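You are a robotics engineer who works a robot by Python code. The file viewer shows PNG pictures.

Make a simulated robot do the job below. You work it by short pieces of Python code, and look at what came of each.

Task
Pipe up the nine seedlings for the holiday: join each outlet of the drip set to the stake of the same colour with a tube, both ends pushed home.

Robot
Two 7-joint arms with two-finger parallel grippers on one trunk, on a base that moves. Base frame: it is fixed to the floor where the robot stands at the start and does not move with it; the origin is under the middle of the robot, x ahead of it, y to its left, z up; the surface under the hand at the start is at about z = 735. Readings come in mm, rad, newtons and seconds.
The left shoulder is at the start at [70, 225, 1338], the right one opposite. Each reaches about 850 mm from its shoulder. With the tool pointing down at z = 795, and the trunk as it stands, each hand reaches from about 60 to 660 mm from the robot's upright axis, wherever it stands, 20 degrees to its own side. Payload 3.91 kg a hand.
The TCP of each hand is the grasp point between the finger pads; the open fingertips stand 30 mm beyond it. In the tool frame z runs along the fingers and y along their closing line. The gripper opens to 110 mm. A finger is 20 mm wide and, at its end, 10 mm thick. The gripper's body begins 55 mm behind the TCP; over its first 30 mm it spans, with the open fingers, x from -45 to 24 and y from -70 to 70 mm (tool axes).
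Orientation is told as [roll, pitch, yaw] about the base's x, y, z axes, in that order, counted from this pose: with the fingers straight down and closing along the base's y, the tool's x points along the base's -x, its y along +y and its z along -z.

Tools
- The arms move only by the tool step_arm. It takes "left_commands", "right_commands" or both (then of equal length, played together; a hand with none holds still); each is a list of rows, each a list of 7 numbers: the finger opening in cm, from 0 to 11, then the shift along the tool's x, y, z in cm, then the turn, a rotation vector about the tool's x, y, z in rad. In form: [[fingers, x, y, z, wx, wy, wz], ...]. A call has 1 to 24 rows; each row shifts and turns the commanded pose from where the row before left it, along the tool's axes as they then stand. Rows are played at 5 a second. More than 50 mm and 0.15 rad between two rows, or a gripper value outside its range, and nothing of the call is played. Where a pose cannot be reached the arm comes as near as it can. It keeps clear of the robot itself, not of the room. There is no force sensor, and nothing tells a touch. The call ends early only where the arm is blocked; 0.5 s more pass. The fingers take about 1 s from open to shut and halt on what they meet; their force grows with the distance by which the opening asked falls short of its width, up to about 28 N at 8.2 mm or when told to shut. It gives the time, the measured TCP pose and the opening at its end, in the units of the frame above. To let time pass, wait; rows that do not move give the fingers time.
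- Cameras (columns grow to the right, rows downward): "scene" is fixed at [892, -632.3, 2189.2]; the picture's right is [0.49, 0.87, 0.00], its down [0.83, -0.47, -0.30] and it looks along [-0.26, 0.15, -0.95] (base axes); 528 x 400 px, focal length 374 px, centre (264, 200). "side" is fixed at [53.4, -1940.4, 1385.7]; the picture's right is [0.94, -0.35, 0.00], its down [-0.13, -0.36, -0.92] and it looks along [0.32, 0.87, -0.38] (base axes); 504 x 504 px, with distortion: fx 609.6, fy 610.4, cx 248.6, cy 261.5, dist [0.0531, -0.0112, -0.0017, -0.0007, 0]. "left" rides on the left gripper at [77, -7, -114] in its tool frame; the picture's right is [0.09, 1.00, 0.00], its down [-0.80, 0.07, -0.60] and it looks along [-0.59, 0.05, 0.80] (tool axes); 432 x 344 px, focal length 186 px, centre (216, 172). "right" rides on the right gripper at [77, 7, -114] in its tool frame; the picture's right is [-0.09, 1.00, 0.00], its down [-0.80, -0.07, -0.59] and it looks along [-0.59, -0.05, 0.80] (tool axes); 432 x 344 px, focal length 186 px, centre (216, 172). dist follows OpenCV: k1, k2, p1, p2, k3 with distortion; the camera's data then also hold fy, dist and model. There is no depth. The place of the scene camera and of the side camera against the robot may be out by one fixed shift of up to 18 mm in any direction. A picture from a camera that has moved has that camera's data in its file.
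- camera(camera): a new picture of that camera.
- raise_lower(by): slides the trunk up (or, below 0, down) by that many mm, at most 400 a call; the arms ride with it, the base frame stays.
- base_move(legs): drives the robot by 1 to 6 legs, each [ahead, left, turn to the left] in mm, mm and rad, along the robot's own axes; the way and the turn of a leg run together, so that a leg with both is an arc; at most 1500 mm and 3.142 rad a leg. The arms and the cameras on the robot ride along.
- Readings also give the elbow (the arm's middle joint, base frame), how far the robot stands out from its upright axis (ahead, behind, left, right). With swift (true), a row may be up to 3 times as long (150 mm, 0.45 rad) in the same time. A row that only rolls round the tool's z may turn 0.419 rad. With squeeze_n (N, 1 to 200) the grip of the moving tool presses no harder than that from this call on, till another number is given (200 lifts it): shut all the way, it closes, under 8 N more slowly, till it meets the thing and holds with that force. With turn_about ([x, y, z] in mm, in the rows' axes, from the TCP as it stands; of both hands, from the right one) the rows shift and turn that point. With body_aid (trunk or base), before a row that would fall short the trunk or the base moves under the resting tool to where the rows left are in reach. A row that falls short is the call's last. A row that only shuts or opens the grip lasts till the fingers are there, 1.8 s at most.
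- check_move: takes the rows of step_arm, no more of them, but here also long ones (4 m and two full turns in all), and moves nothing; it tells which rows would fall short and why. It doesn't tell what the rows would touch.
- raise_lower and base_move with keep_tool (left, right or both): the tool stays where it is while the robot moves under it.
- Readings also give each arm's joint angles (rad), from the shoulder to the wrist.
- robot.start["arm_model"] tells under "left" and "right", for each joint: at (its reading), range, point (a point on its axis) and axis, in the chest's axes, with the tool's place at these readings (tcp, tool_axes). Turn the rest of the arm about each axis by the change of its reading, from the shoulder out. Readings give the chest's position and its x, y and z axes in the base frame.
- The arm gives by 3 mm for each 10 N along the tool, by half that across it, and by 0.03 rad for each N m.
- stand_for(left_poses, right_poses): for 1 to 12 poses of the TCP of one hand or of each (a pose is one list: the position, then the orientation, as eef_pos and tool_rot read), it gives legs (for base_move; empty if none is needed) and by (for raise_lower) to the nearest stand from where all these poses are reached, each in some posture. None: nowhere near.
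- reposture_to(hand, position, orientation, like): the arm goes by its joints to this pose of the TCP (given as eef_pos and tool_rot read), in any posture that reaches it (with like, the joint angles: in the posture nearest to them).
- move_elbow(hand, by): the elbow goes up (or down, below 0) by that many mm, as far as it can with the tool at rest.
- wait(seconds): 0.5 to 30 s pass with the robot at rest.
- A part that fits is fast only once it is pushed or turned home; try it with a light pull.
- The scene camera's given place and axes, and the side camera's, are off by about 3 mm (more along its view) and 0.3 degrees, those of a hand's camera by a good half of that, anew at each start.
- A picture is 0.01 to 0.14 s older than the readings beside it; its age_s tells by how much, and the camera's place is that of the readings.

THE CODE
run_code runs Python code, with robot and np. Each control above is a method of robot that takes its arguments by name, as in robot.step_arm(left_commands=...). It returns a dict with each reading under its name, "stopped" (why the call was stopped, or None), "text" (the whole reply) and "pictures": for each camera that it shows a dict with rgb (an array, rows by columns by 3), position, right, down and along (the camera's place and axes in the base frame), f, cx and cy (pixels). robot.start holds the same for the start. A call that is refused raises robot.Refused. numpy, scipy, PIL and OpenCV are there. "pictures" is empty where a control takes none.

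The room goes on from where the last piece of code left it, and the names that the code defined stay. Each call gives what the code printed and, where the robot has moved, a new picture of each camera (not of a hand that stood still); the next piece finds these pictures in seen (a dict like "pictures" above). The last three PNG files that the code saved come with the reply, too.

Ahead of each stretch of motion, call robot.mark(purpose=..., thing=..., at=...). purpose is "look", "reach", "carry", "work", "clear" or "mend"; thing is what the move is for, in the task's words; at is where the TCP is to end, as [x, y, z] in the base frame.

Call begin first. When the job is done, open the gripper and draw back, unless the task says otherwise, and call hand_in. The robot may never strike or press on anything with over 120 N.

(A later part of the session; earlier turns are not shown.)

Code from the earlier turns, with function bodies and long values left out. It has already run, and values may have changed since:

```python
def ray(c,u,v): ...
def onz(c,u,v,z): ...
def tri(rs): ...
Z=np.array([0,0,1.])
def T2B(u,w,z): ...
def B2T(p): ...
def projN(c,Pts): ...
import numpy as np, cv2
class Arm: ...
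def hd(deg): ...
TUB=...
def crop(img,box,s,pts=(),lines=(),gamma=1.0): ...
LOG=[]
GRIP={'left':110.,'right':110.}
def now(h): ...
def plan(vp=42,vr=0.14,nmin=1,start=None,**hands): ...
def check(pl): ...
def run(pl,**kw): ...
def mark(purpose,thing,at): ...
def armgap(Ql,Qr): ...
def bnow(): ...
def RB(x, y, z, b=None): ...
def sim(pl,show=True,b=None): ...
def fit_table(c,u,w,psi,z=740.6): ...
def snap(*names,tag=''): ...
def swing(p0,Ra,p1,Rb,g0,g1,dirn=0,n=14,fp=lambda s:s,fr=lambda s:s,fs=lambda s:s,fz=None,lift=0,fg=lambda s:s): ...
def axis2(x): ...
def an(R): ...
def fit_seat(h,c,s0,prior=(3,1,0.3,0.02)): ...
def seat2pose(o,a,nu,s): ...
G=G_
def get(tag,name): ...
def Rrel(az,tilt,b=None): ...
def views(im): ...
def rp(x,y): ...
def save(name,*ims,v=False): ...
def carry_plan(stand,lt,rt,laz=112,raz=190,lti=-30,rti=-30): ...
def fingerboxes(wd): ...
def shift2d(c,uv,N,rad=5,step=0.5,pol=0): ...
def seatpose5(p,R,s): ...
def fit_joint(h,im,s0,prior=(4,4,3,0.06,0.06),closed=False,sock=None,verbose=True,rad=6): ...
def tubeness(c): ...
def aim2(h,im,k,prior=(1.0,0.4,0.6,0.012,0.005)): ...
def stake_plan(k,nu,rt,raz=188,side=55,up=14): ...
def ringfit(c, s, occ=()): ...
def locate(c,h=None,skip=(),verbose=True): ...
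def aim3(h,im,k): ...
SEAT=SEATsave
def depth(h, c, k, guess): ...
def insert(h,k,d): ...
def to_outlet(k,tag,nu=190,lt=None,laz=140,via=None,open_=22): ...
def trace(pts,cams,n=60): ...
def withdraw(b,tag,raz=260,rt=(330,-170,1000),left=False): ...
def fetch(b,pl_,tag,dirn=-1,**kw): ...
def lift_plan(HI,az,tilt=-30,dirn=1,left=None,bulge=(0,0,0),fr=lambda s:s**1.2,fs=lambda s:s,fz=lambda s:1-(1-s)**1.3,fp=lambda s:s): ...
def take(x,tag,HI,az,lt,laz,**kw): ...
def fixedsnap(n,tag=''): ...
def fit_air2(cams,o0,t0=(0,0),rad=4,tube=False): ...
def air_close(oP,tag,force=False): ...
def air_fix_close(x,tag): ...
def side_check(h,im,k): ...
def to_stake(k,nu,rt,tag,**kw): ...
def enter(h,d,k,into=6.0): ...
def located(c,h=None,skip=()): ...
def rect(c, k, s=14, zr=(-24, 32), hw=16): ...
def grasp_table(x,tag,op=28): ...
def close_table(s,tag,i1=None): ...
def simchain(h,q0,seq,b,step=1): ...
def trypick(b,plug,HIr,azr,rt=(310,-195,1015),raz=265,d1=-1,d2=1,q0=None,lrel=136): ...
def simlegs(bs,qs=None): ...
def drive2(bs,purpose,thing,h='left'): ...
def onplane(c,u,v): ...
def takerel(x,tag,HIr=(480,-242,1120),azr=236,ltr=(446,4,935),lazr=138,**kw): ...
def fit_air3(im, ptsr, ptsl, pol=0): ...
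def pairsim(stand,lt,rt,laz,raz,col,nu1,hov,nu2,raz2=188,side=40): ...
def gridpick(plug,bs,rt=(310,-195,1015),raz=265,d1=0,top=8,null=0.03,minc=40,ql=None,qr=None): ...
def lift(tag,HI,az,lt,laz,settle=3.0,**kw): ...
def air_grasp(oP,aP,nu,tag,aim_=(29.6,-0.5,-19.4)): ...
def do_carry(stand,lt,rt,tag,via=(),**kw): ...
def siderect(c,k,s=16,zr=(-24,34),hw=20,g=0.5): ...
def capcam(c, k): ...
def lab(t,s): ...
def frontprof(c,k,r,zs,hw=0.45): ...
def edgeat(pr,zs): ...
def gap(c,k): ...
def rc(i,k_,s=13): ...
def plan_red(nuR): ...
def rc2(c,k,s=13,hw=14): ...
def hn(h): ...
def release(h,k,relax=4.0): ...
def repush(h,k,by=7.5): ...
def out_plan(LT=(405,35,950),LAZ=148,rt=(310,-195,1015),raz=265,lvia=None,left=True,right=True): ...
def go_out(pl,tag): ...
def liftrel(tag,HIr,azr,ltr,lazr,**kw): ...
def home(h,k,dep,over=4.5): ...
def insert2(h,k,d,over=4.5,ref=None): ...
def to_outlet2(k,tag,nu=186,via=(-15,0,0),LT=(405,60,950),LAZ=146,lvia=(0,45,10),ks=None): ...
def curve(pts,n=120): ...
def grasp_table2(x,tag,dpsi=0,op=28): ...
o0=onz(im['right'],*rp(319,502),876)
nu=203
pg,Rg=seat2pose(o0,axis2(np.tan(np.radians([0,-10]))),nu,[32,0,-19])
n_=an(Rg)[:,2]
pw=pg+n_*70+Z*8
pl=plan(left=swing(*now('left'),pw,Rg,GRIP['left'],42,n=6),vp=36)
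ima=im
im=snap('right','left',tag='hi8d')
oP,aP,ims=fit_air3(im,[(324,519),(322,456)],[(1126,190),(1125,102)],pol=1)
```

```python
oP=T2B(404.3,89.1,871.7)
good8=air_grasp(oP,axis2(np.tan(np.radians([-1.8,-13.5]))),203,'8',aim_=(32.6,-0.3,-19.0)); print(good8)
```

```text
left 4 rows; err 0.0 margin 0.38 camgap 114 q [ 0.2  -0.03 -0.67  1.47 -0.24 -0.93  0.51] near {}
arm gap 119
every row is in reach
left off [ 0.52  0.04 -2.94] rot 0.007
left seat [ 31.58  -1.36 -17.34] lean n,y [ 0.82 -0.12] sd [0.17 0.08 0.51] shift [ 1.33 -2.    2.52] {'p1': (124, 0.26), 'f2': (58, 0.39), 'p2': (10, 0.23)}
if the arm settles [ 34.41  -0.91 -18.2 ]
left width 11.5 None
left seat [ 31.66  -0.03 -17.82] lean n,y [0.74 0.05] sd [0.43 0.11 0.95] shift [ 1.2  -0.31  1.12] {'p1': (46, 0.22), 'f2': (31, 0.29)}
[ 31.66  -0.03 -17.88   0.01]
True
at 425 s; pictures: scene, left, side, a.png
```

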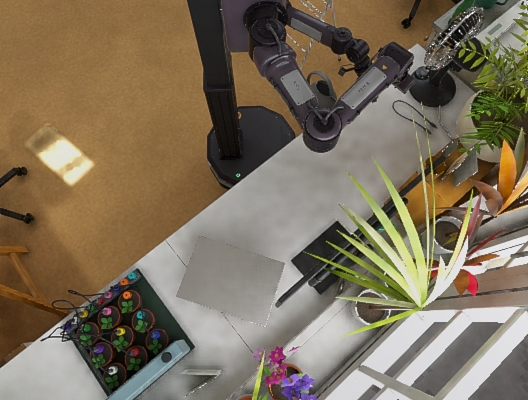

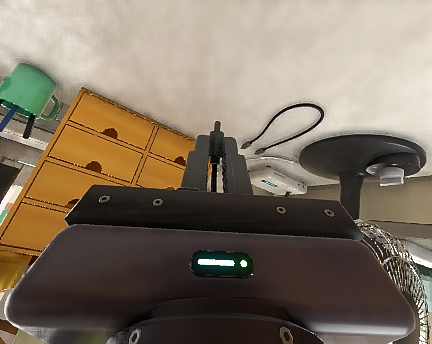

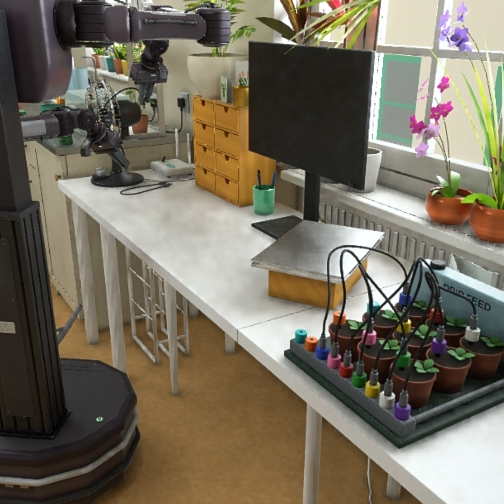

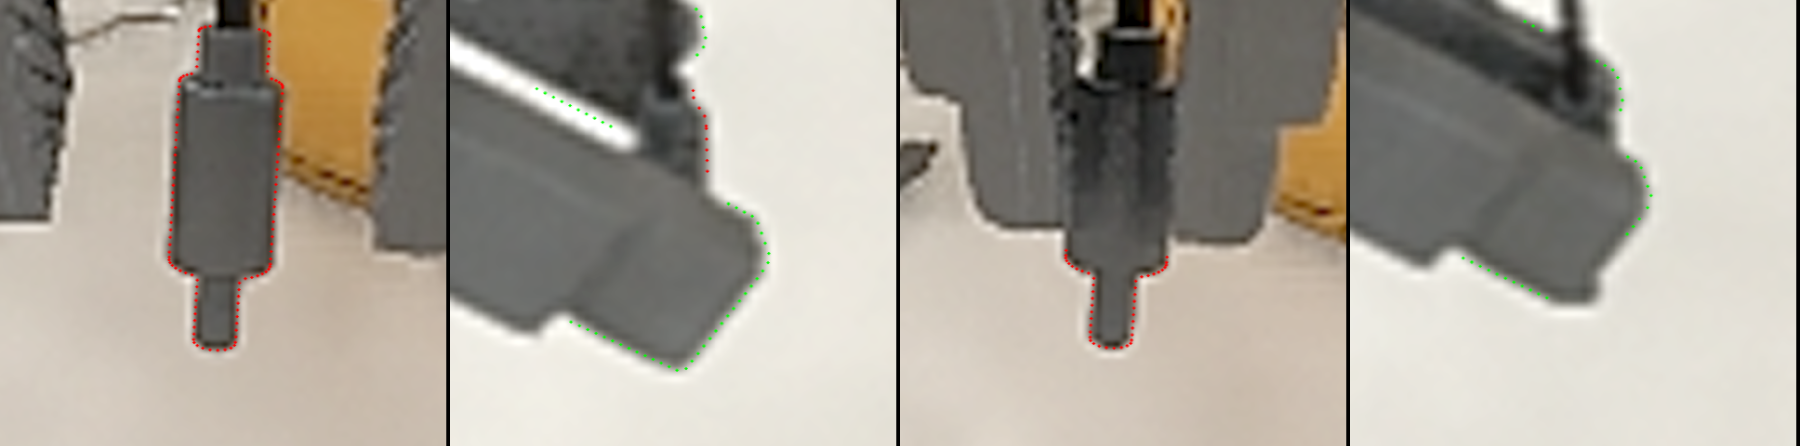

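```python
SEAT['left'][2]=-17.6
STAND=np.array([-120,-900,-17,bnow()[3]])
pl,g_=carry_plan(STAND,(400,-985,1010),(255,-1112,1055),laz=108,raz=186,lti=-38)
q=pairsim(STAND,(400,-985,1010),(255,-1112,1055),108,186,'orange',97,(252,-1105,985),184,raz2=184,side=90)
simlegs([(-110,-580,15),STAND],q)
```

```text
left 8 rows; err 9.3 margin 0.01 camgap 109 q [ 0.35  0.19 -0.13  1.69 -1.46 -0.87  0.79] near {}
right 8 rows; err 0.0 margin 0.24 camgap 161 q [ 1.63  0.81 -1.84  2.27 -1.07 -0.56  2.52] near {'leaves': 48}
arm gap 91
every row is in reach
plug gap [227, 208, 195, 187, 185, 188, 194, 197]
left {'bluearch': 55}
right {'leaves': 29, 'tubes': 53, 'bluearch': 84}
leg [-325.9  -634.47   -1.21] u range -120.0 46.0 end [-120.  -900.   -17.  1341.5]
 carry left err 22.4 marg 0.01 camgap 108 q [ 0.56  0.39 -0.45  1.65 -1.46 -0.74  1.08] near {'rack': 52}
 carry right err 0.0 marg 0.24 camgap 161 q [ 1.63  0.81 -1.84  2.27 -1.07 -0.56  2.52] near {'leaves': 48}
 gap 99.0 plugs 198.0
 stake err 0.0 marg 0.08 camgap 136 q [ 0.72  0.41 -1.18  1.23 -0.6  -0.13  0.68] near {'set': 51, 'tubes': 34, 'bluearch': -38}
 hover err 0.0 marg 0.24 camgap 151 q [ 0.88  0.99 -1.56  2.24 -0.34 -0.98  1.62] near {'tubes': 50, 'bluearch': 68} gap 62.0 plugs 181.0
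 outlet err 0.0 marg 0.32 camgap 141 q [ 0.45  0.65 -1.39  1.63  0.19 -0.68  1.  ] near {'set': 7, 'tubes': 13, 'bluearch': 24}
legs [[-277.84, -232.29, -0.65], [-4.47, -324.32, -0.56]] u -120 -9 {'left': {'rack': 76, 'bluearch': 54}, 'right': {'leaves': 53, 'tubes': 54, 'bluearch': 91}}
at 429 s; pictures: scene, side
```

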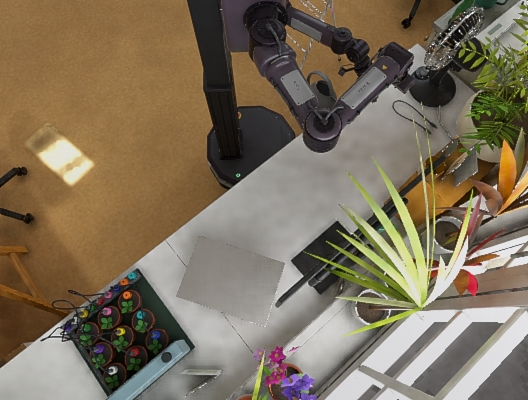

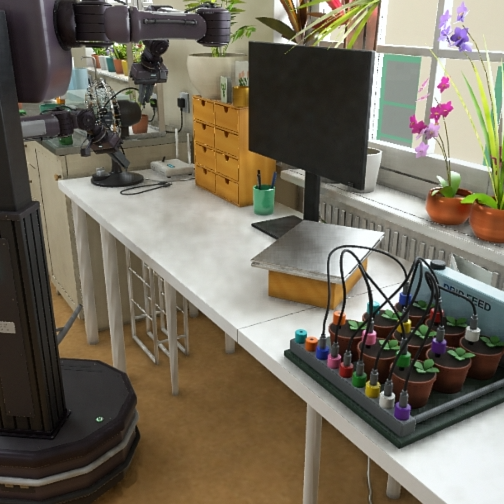

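```python
STAND=np.array([-120,-895,-17,bnow()[3]])
im=do_carry(STAND,(398,-972,965),(255,-1105,1040),'8',via=[(-110,-580,15)],laz=110,raz=186,lti=-43)
```

```text
left 7 rows; err 0.0 margin 0.32 camgap 115 q [ 0.19  0.28 -0.17  1.7  -1.15 -0.72  0.55] near {}
right 7 rows; err 0.0 margin 0.26 camgap 161 q [ 1.55  0.81 -1.81  2.25 -1.06 -0.61  2.47] near {'leaves': 48}
arm gap 101
every row is in reach
plug gap [227, 211, 202, 198, 200, 205, 209]
left {'bluearch': 44, 'laptop': 102}
right {'leaves': 30, 'tubes': 52, 'bluearch': 70}
leg [-324.28 -629.4    -1.21] u range -120.0 45.0 end [-120.  -895.   -17.  1341.5]
left off [-0.06 -0.52  1.7 ] rot 0.010
right off [-2.42 -0.85 -0.9 ] rot 0.007
legs [[-277.46, -234.22, -0.65], [-4.56, -319.26, -0.56]] u -120 -10 {'left': {'bluearch': 44}, 'right': {'leaves': 56, 'tubes': 58, 'bluearch': 85}}
None
left [ 403.8  -974.67  967.  ] az,tilt [109.99 -43.09] w 11.5 q [ 0.14 -0.01  0.09  1.71 -1.3  -0.94  0.37] elb [  78.49 -718.49 1045.1 ]
right [  261.12 -1105.52  1040.9 ] az,tilt [-173.53  -30.42] w 11.8 q [ 1.37  0.84 -1.61  2.27 -1.17 -0.66  2.44] elb [   29.39 -1391.74  1296.7 ]
base [-110.89 -897.64] -16.9 chest [-106.6  -898.64 1338.7 ] t 437.1
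left seat a,y,n [ 31.58  -0.02 -17.6 ] lean 0.8 sd [0.17 0.13 0.1 ] (45, 0.3980084982618954)
right seat a,y,n [ 32.45  -0.45 -23.39] lean 0.0 sd [0.26 0.14 0.1 ] (38, 0.43028908137431254)
{'left': array([ 31.66,  -0.03, -17.6 ,   0.01]), 'right': array([ 31.72,  -0.33, -23.39,   0.  ])}
at 438 s; pictures: scene, right, left, side, a.png
```

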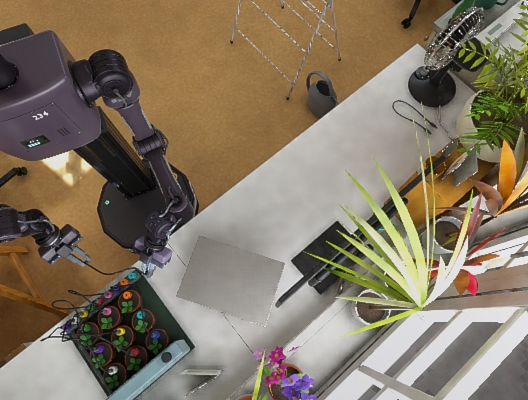

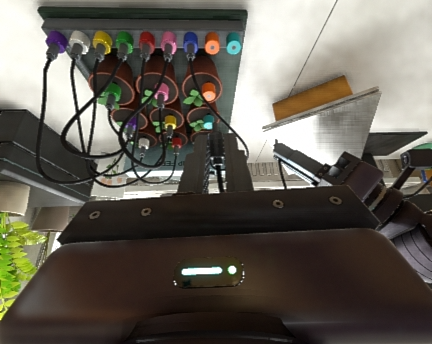

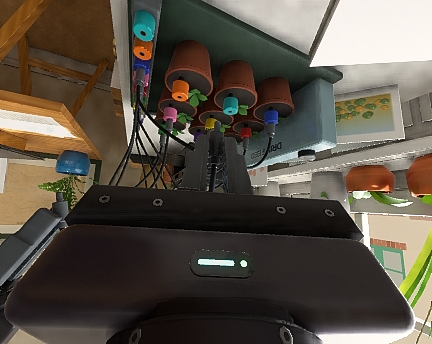

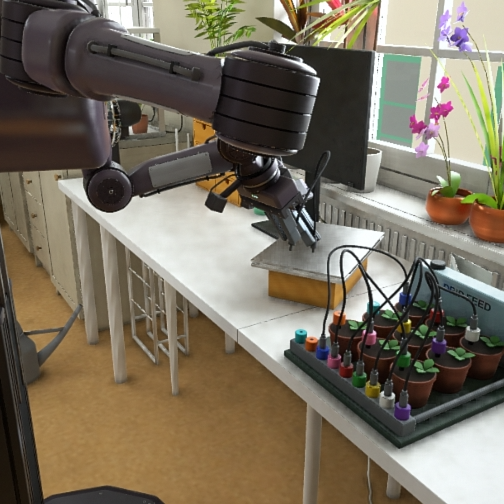

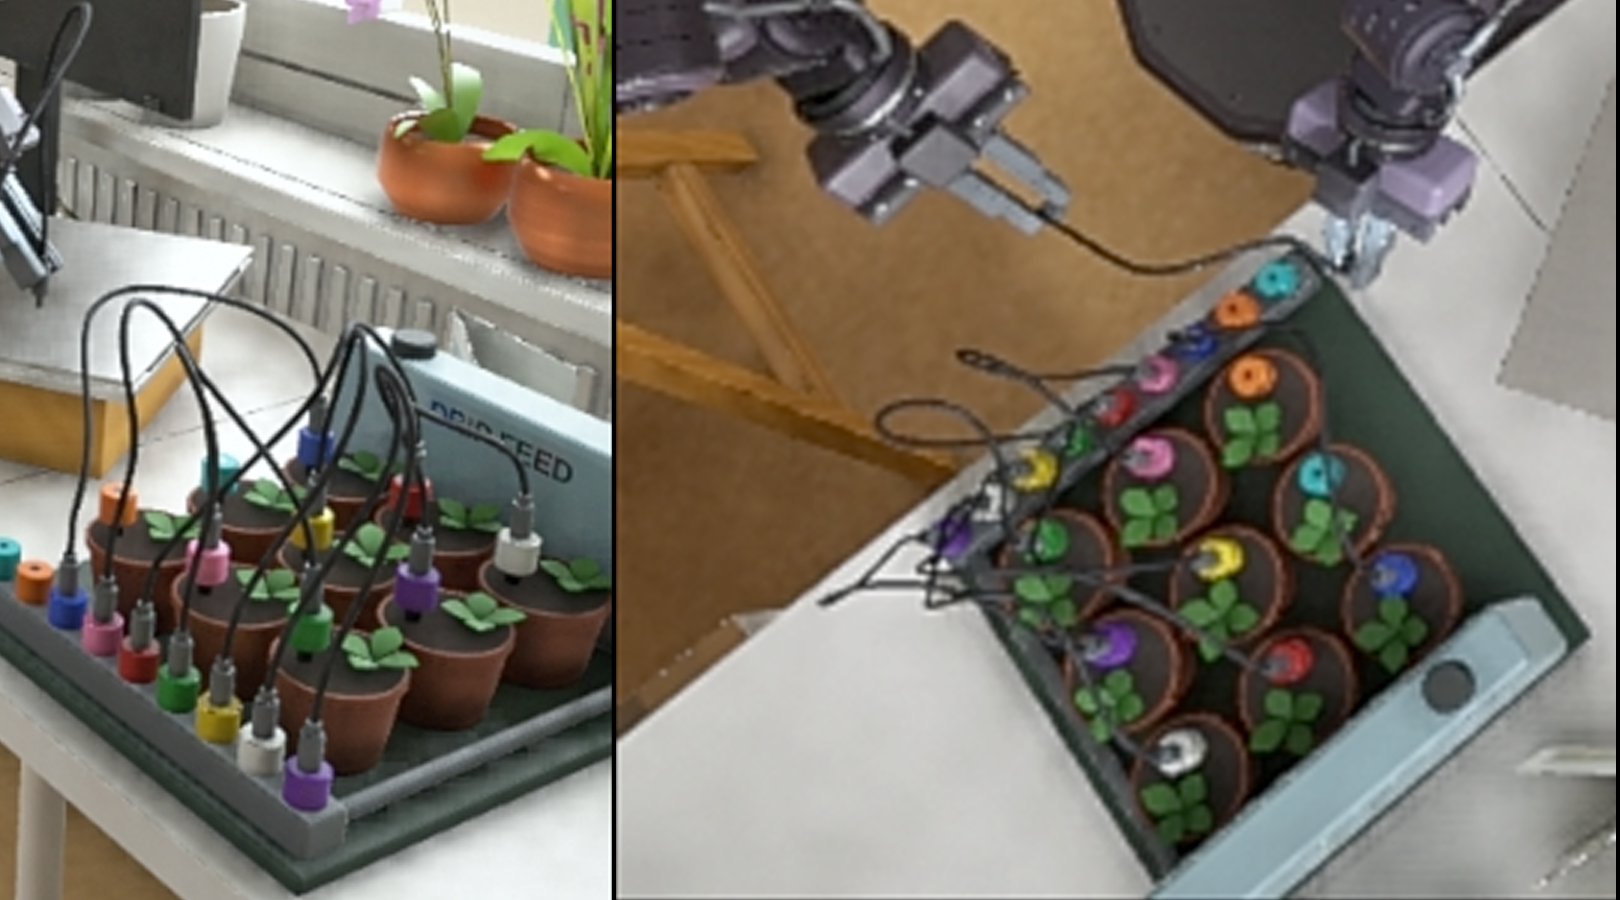

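```python
k='s_orange'
im,d=to_stake(k,97,(250,-1098,985),'8',raz=184,side=85,up=9)
t,e=siderect(capcam(im['right'],k)[0],k,s=14); print(an(now('left')[1])[:,2]@e)
sd_=fixedsnap('side'); sc=fixedsnap('scene')
save('b.png',t,crop(sd_['rgb'],(290,170,450,380),4,gamma=0.8),crop(sc['rgb'],(60,230,190,350),6,gamma=0.7))
```

```text
left 8 rows; err 0.0 margin 0.19 camgap 119 q [ 0.34  0.1  -0.39  1.25 -0.91 -0.59  0.15] near {'set': 69, 'tubes': 34, 'bluearch': -38, 'laptop': 73}
right 8 rows; err 0.0 margin 0.23 camgap 153 q [ 1.04  0.99 -1.74  2.28 -0.32 -1.    1.7 ] near {'tubes': 48, 'bluearch': 70}
arm gap 57
every row is in reach
plug gap [204, 200, 198, 192, 182, 174, 171, 171]
left off [-0.63  0.04 -0.27] rot 0.006
right off [-0.57 -0.37  0.1 ] rot 0.007
left seat a,y,n [ 31.59  -0.03 -17.6 ] lean 0.8 sd [0.18 0.13 0.1 ] (45, 0.4338148811451225)
left pose error [ 0.8  -0.5  -0.72] [ 0.72 -2.15 -1.9 ] sd [0.34 0.56 0.35] {'o_orange': (0.2, -1.0), 's_orange': (0.1, 0.3), 's_teal': (-0.3, 0.1)}
tip to hole: y -0.10 n 0.44 down 6.49 axis lean [-0.08  0.05]
two-view: seat [ 30.89  -0.12 -15.93] y -0.03 n -0.75 down 7.50
-0.9903457546951898
at 440 s; pictures: scene, right, left, side, a.png, b.png
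```

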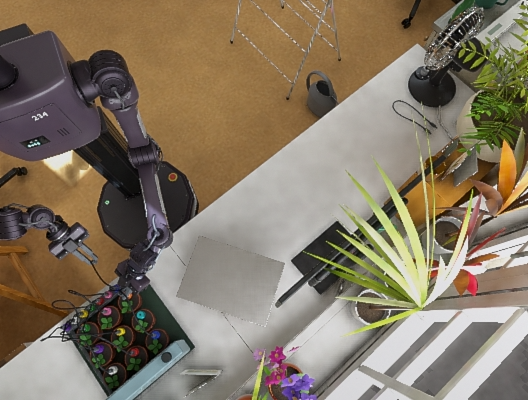

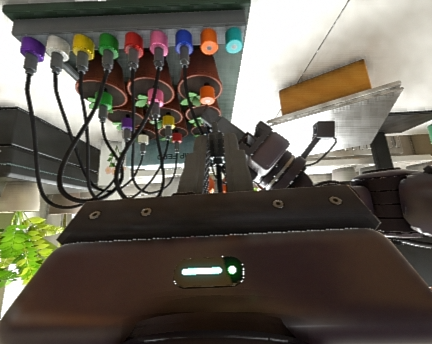

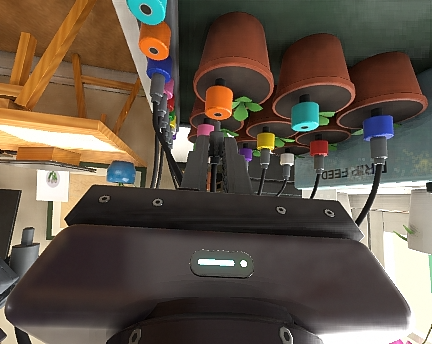

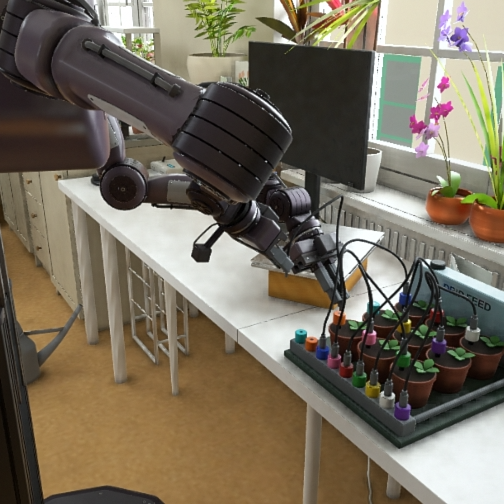

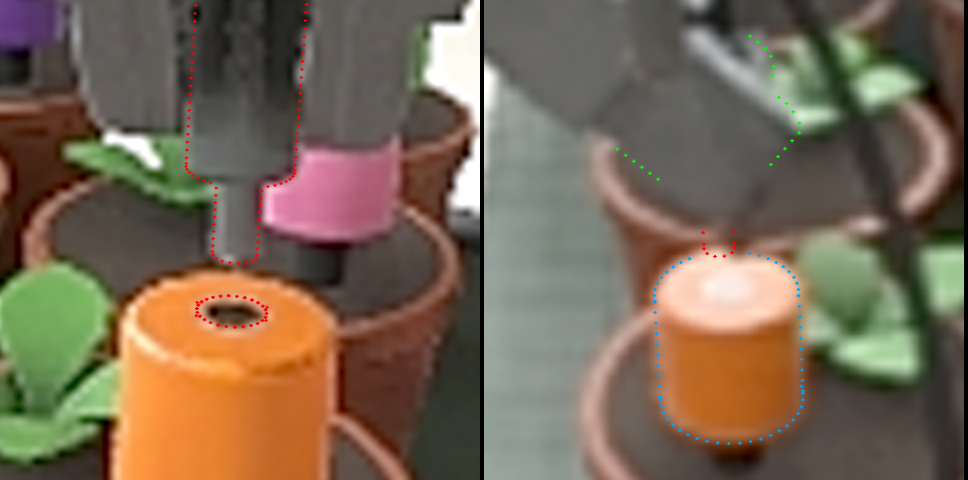

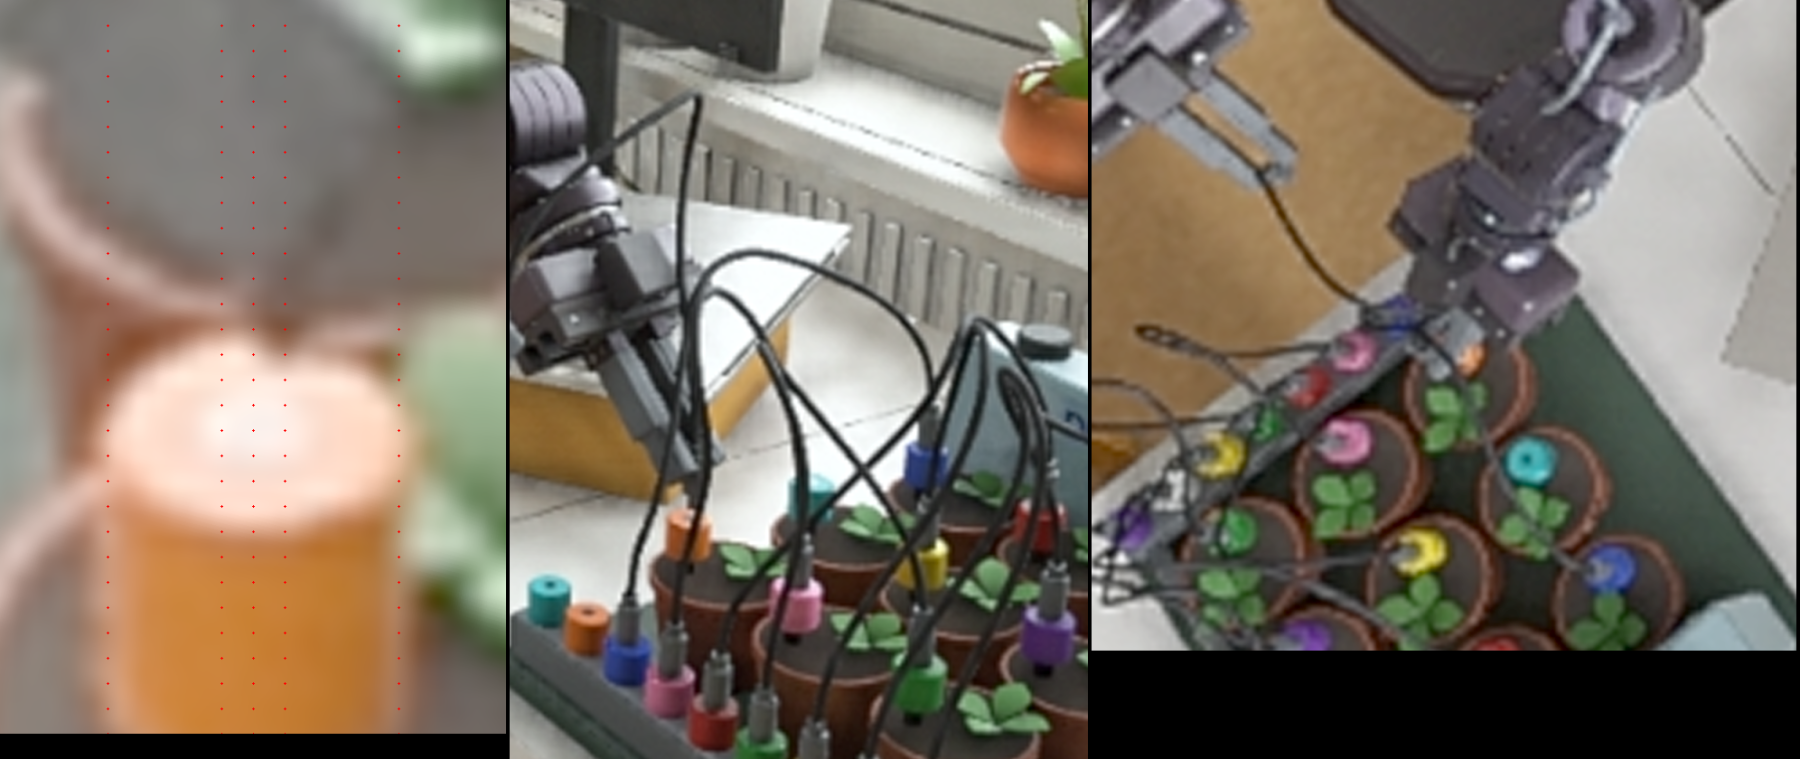

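```python
d=d+hn('left')*0.25
okk,T=insert2('left',k,d,ref='s_blue'); save('a.png',*T); print(okk)
```

```text
left off [0.02 2.21 2.09] rot 0.005
depth 4.6 (sd 0.5, 3 sockets) y 0.1 n -1.0
left off [-0.54  1.27  2.76] rot 0.005
depth 10.9 (sd 0.4, 3 sockets) y -0.1 n -0.8
True
at 442 s; pictures: scene, left, side, a.png
```

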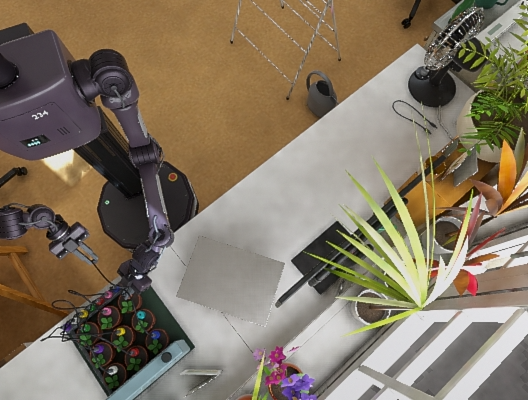

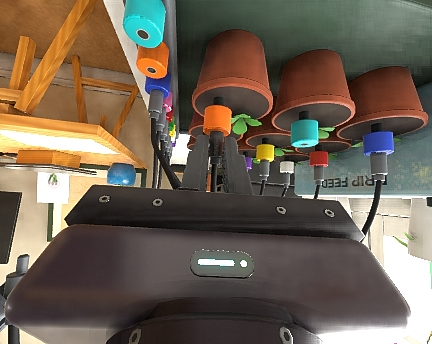

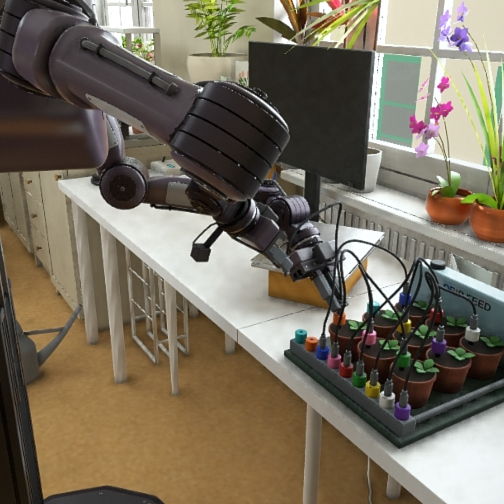

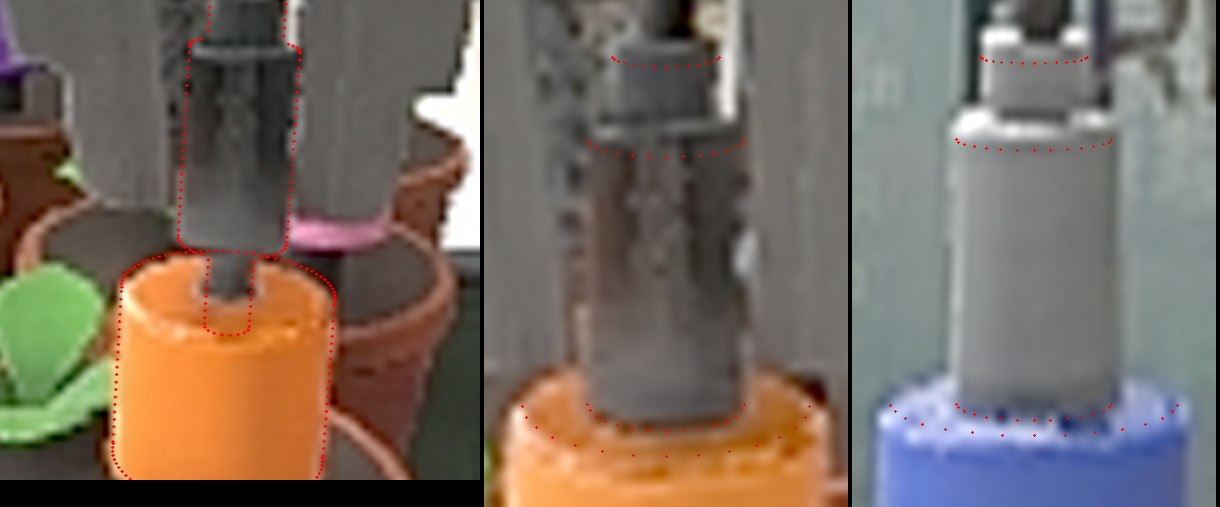

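```python
def to_outlet2(k,tag,nu=186,via=(-15,0,0),LT=(405,60,950),LAZ=146,lvia=(0,45,10),ks=None,fp=lambda s:1-(1-s)**1.5,back=40):
    cl=release('left',ks); 
    p,R=now('left'); n_=an(R)[:,2]; p1=p+n_*back+Z*16
    w_=swing(p1,R,RB(*LT),Rrel(LAZ,-45),22,42,n=8,fz=lambda s:1-(1-s)**2,fr=lambda s:s**1.5,fs=lambda s:s**1.5)
    wl=[(p1,R,22)]+[(q+T2B(*lvia)*np.sin(np.pi*(i+1)/8),Rq,g) for i,(q,Rq,g) in enumerate(w_)]
    ph,Rh=seat2pose(G[k]+Z*17,-Z,nu,SEAT['right']); pv=ph+Z*20+T2B(*via)
    wr=swing(*now('right'),pv,Rh,0,0,n=6,fp=fp,fz=lambda s:s**1.2)+[(ph+Z*5,Rh,0),(ph,Rh,0)]
    pl=plan(left=wl,right=wr,vp=30); o_=sim(pl); r=check(pl); save('b.png',rc2(cl,ks)); gp=armgap(np.array(o_['left']),np.array(o_['right'])).min()
    if 'every row' not in r['text'] or gp<35: return None,None
    mark('carry','tube',ph); run(pl); im=snap('right','left',tag='hovr'+tag)
    s,i1=fit_seat('right',im['right'],SEAT['right'],prior=(1.0,0.4,0.1,0.005))
    d,t=aim3('right',im,k); t2_,e=siderect(capcam(im['left'],k)[0],k,s=12,zr=(-12,30),g=0.8); print('side dir',an(now('right')[1])[:,2]@e); save('a.png',t,i1,t2_); return im,d
k='o_orange'
im,d=to_outlet2(k,'8',nu=184,ks='s_orange',LT=(400,75,950),lvia=(0,25,0),fp=lambda s:s**1.8,back=55,via=(-20,0,0))
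```

```text
left off [ 1.2  -2.84 -4.9 ] rot 0.011
left width 21.8 None
left 9 rows; err 0.0 margin 0.33 camgap 120 q [-0.4   0.33 -0.28  2.18 -0.41 -0.85  0.3 ] near {'set': 54, 'tubes': 50, 'bluearch': -27, 'laptop': 72}
right 9 rows; err 0.0 margin 0.26 camgap 147 q [ 0.78  0.72 -1.77  1.73  0.19 -0.75  1.29] near {'set': 24, 'tubes': 13, 'bluearch': 26}
arm gap 65
every row is in reach
left off [ 0.81  2.32 -0.3 ] rot 0.005
right off [2.55 0.98 1.84] rot 0.004
right seat a,y,n [ 32.22  -0.54 -23.38] lean 0.1 sd [0.3  0.19 0.1 ] (32, 0.32102976290893315)
right pose error [-0.7   0.93 -1.03] [0.   0.12 0.09] sd [1.3  0.64 0.71] {'o_teal': (0.0, -0.1)}
tip to hole: y -1.72 n 2.11 down 7.89 axis lean [ 0.19 -0.03]
side dir 0.916701797647724
at 446 s; pictures: scene, right, left, side, b.png, a.png
```

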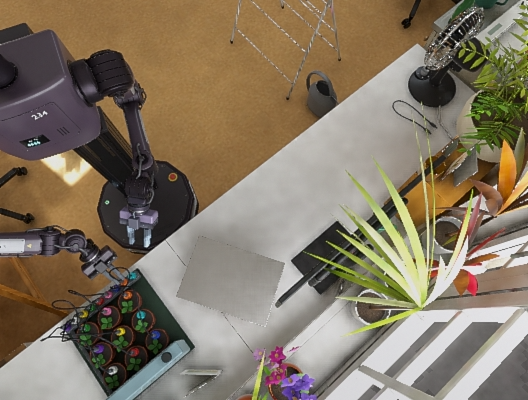

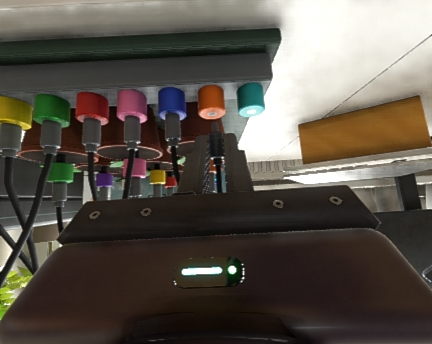

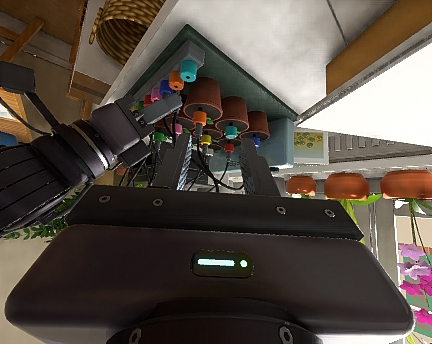

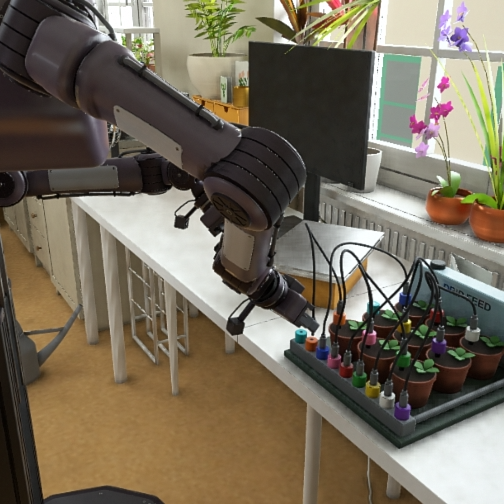

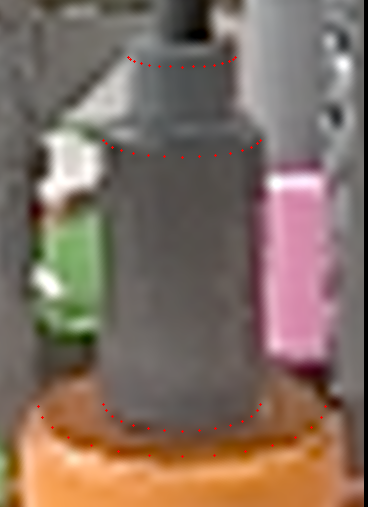

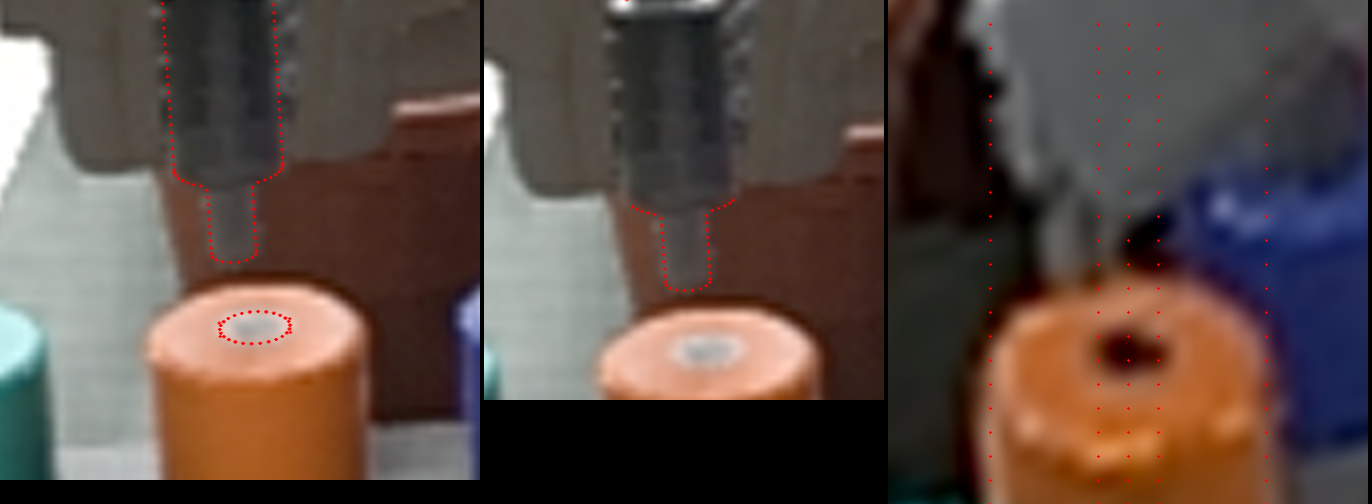

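```python
def twoview(h,im,k,prior=(1.0,0.4,0.7,0.025,0.005),rad=3):
    x,cov,T=fit_joint(h,im,SEAT[h],prior=prior,closed=True,sock=G[k],rad=rad)
    c=im[h]; F=an(c['tR']); o_,a_=seatpose5(c['tp'],c['tR'],x[:5]); d2=G[k]+x[8:11]-(o_+a_*10); print('two-view y %.2f n %.2f down %.2f'%(d2@F[:,1],d2@hn(h),-d2[2]),'socket-G',B2T(x[8:11])); return x,d2,T
x,d2,T=twoview('right',im,k); save('a.png',*T)
```

```text
right seat [ 32.61  -0.64 -24.36] lean n,y [1.   0.02] sd [0.31 0.18 0.46] shift [ 0.24  3.03 -0.59] {'p1': (37, 0.33), 's1': (129, 0.25), 'f2': (10, 0.4), 'p2': (28, 0.36), 's2': (58, 0.34)}
two-view y -1.52 n 3.66 down 6.74 socket-G [-0.03 -1.08  1.3 ]
at 446 s; pictures: a.png
```

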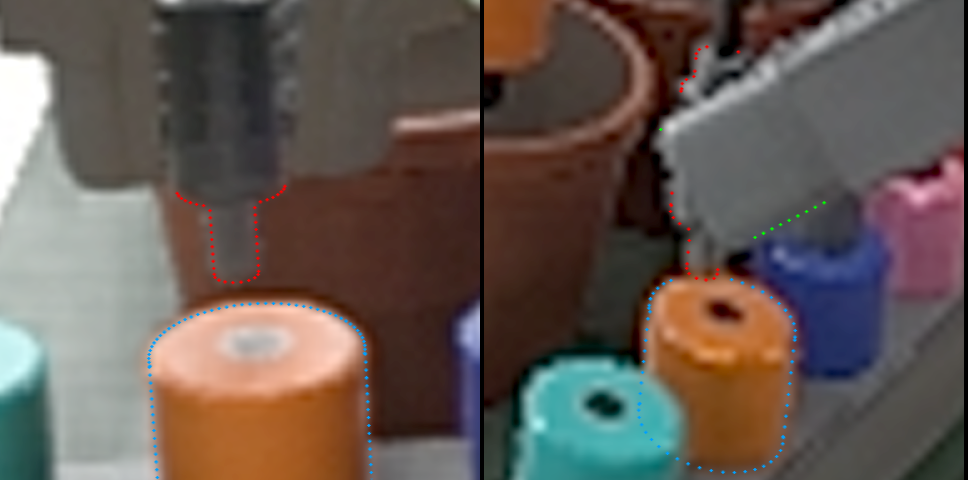

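```python
SEAT['right']=x[:4].copy()
okk,T=insert2('right',k,d2*[0.95,0.95,1],ref='o_blue'); T.append(rc2(get('home','right'),'o_pink')); save('a.png',*T); print(okk)
```

```text
right off [-0.45  0.26  1.74] rot 0.009
depth 4.2 (sd 0.6, 1 sockets) y 0.7 n -0.4
right off [-1.79  1.18  1.79] rot 0.008
depth 11.1 (sd 0.5, 1 sockets) y 0.6 n 0.4
True
at 449 s; pictures: scene, right, side, a.png
```

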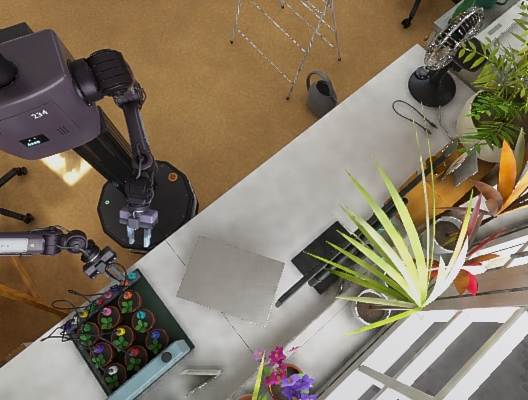

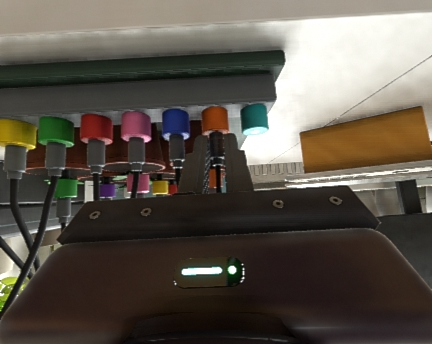

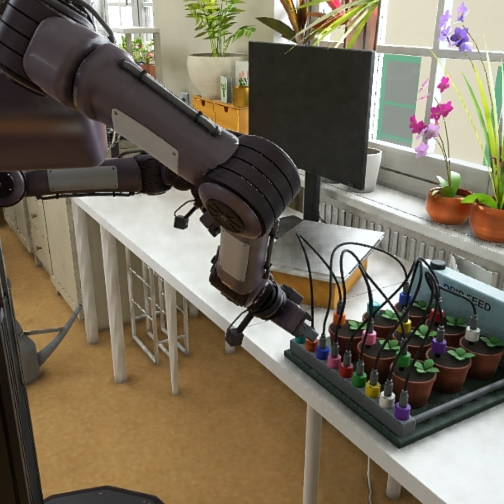

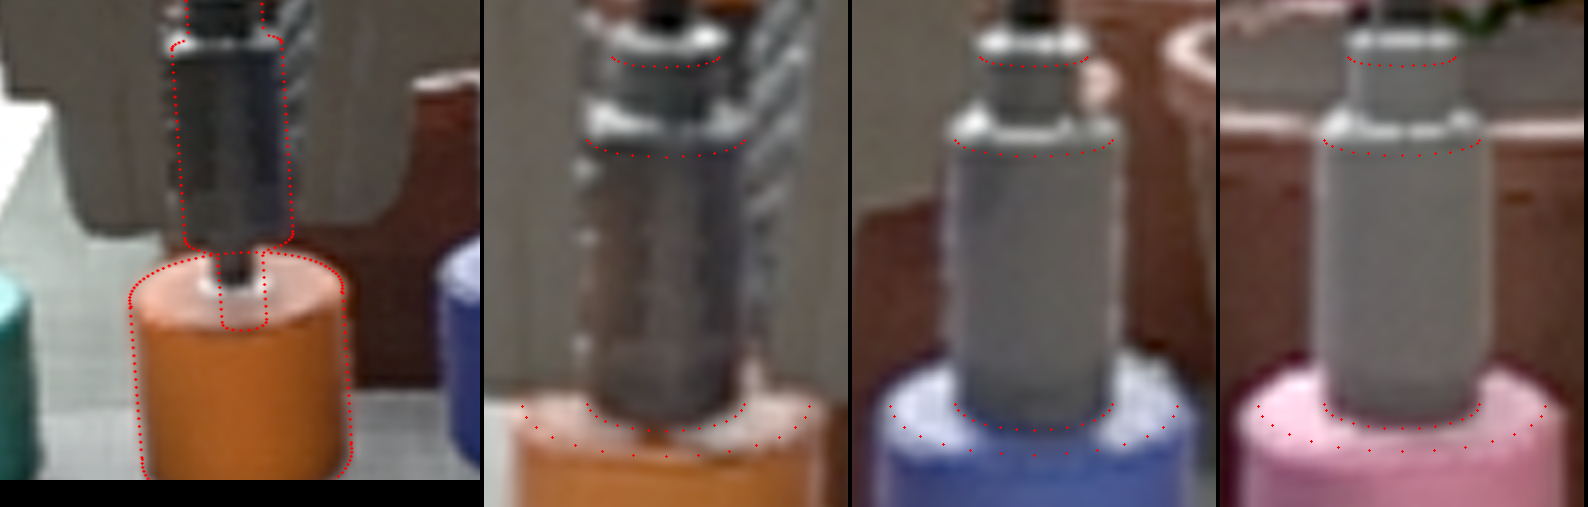

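```python
c8=release('right',k); save('b.png',*[rc2(c8,q) for q in ('o_orange','o_blue','o_pink','o_red')])
ch=get('hi8','right'); x3,i3=fit_table(ch,*TUB['T3'][1],z=741.8)
cl=get('airc7','left'); sd_=get('stand8','side'); sc=get('stand8','scene')
C,e=tri([ray(sd_,103,113),ray(sc,455,38)]); print(B2T(C),e)
def ring(C,ax,r,n=48):
    b1=np.cross(ax,Z); b1/=np.linalg.norm(b1); b2=np.cross(b1,ax); th=np.linspace(0,2*np.pi,n,endpoint=False); return C+r*(np.cos(th)[:,None]*b1+np.sin(th)[:,None]*b2)
def over(c,Pts,box,s):
    t=np.ascontiguousarray(crop(c['rgb'],box,s,gamma=0.8))
    for q in projN(c,Pts): cv2.circle(t,(int((q[0]-box[0])*s),int((q[1]-box[1])*s)),2,(255,0,0),-1)
    return t
RG=ring(C,hd(180),140); sd0=get('out3','side') if any(c['tag']=='out3' and c['name']=='side' for c in LOG) else sd_
sd1=get('stand7','side')
save('a.png',over(get('stand5','scene'),RG,(400,0,510,120),5),over(robot.start['pictures']['side'] if False else get('stand1','side'),RG,(70,60,160,200),5),over(cl,RG,(60,40,240,210),3.5)[::-1,::-1])
```

```text
right off [ 1.64 -2.61 -4.6 ] rot 0.012
right width 21.8 None
plug [620.98 247.97   5.11] sd [0.56 0.38 1.67] (35, 0.22998483683574114) {np.str_('body'): -0.12, np.str_('nose'): -0.09, np.str_('collar'): 0.08}
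[ 447.73  433.66 1009.79] [np.float64(1.1370494710079726), np.float64(1.1370494710074475)]
Traceback (most recent call last):
  File "code192", line 14, in <module>
    save('a.png',over(get('stand5','scene'),RG,(400,0,510,120),5),over(robot.start['pictures']['side'] if False else get('stand1','side'),RG,(70,60,160,200),5),over(cl,RG,(60,40,240,210),3.5)[::-1,::-1])
                                                                                                                                                                ~~~~^^^^^^^^^^^^^^^^^^^^^^^^^^^
  File "code192", line 9, in over
    t=np.ascontiguousarray(crop(c['rgb'],box,s,gamma=0.8))
                           ~~~~^^^^^^^^^^^^^^^^^^^^^^^^^^
  File "code9", line 12, in crop
    im=cv2.warpAffine(img,M,((x1-x0)*s,(y1-y0)*s),flags=cv2.INTER_CUBIC)
cv2.error: OpenCV(4.12.0) :-1: error: (-5:Bad argument) in function 'warpAffine'
> Overload resolution failed:
>  - Can't parse 'dsize'. Sequence item with index 0 has a wrong type
>  - Can't parse 'dsize'. Sequence item with index 0 has a wrong type
at 450 s; pictures: scene, right, side, b.png
```

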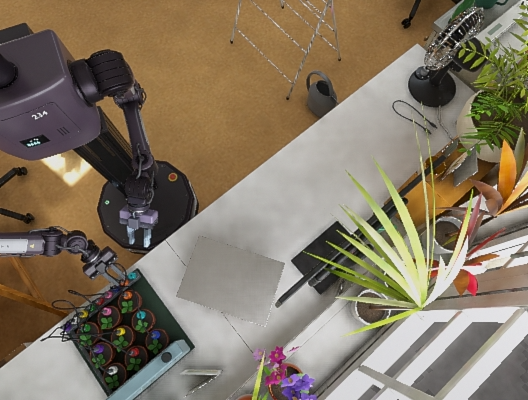

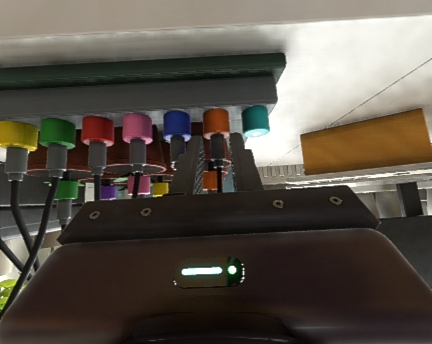

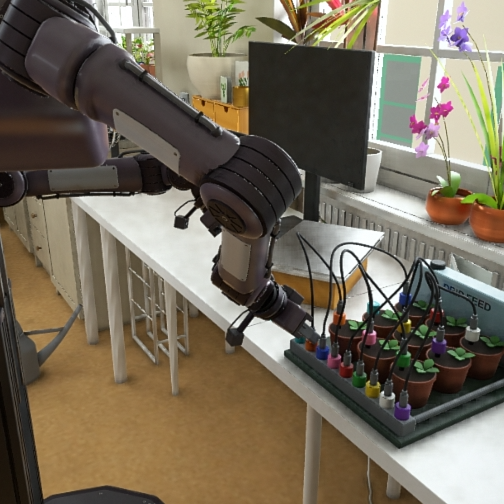

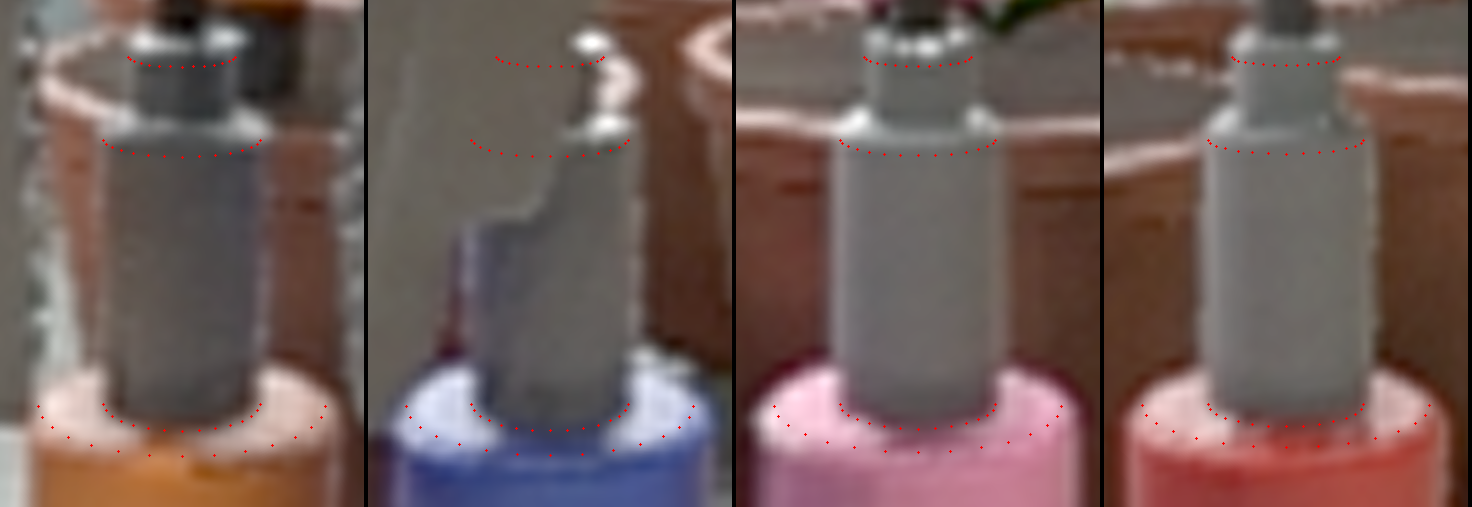

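```python
C=T2B(440,437,1005); RG=ring(C,hd(180),138)
save('a.png',over(get('stand5','scene'),RG,(400,0,510,120),5),over(get('stand4','side'),RG,(70,60,160,200),5),over(cl,RG,(60,40,240,210),4)[::-1,::-1])
save('b.png',i3,over(get('hi8c','left'),RG,(250,100,432,280),4)[::-1,::-1])
```

```text
at 450 s; pictures: a.png, b.png
```

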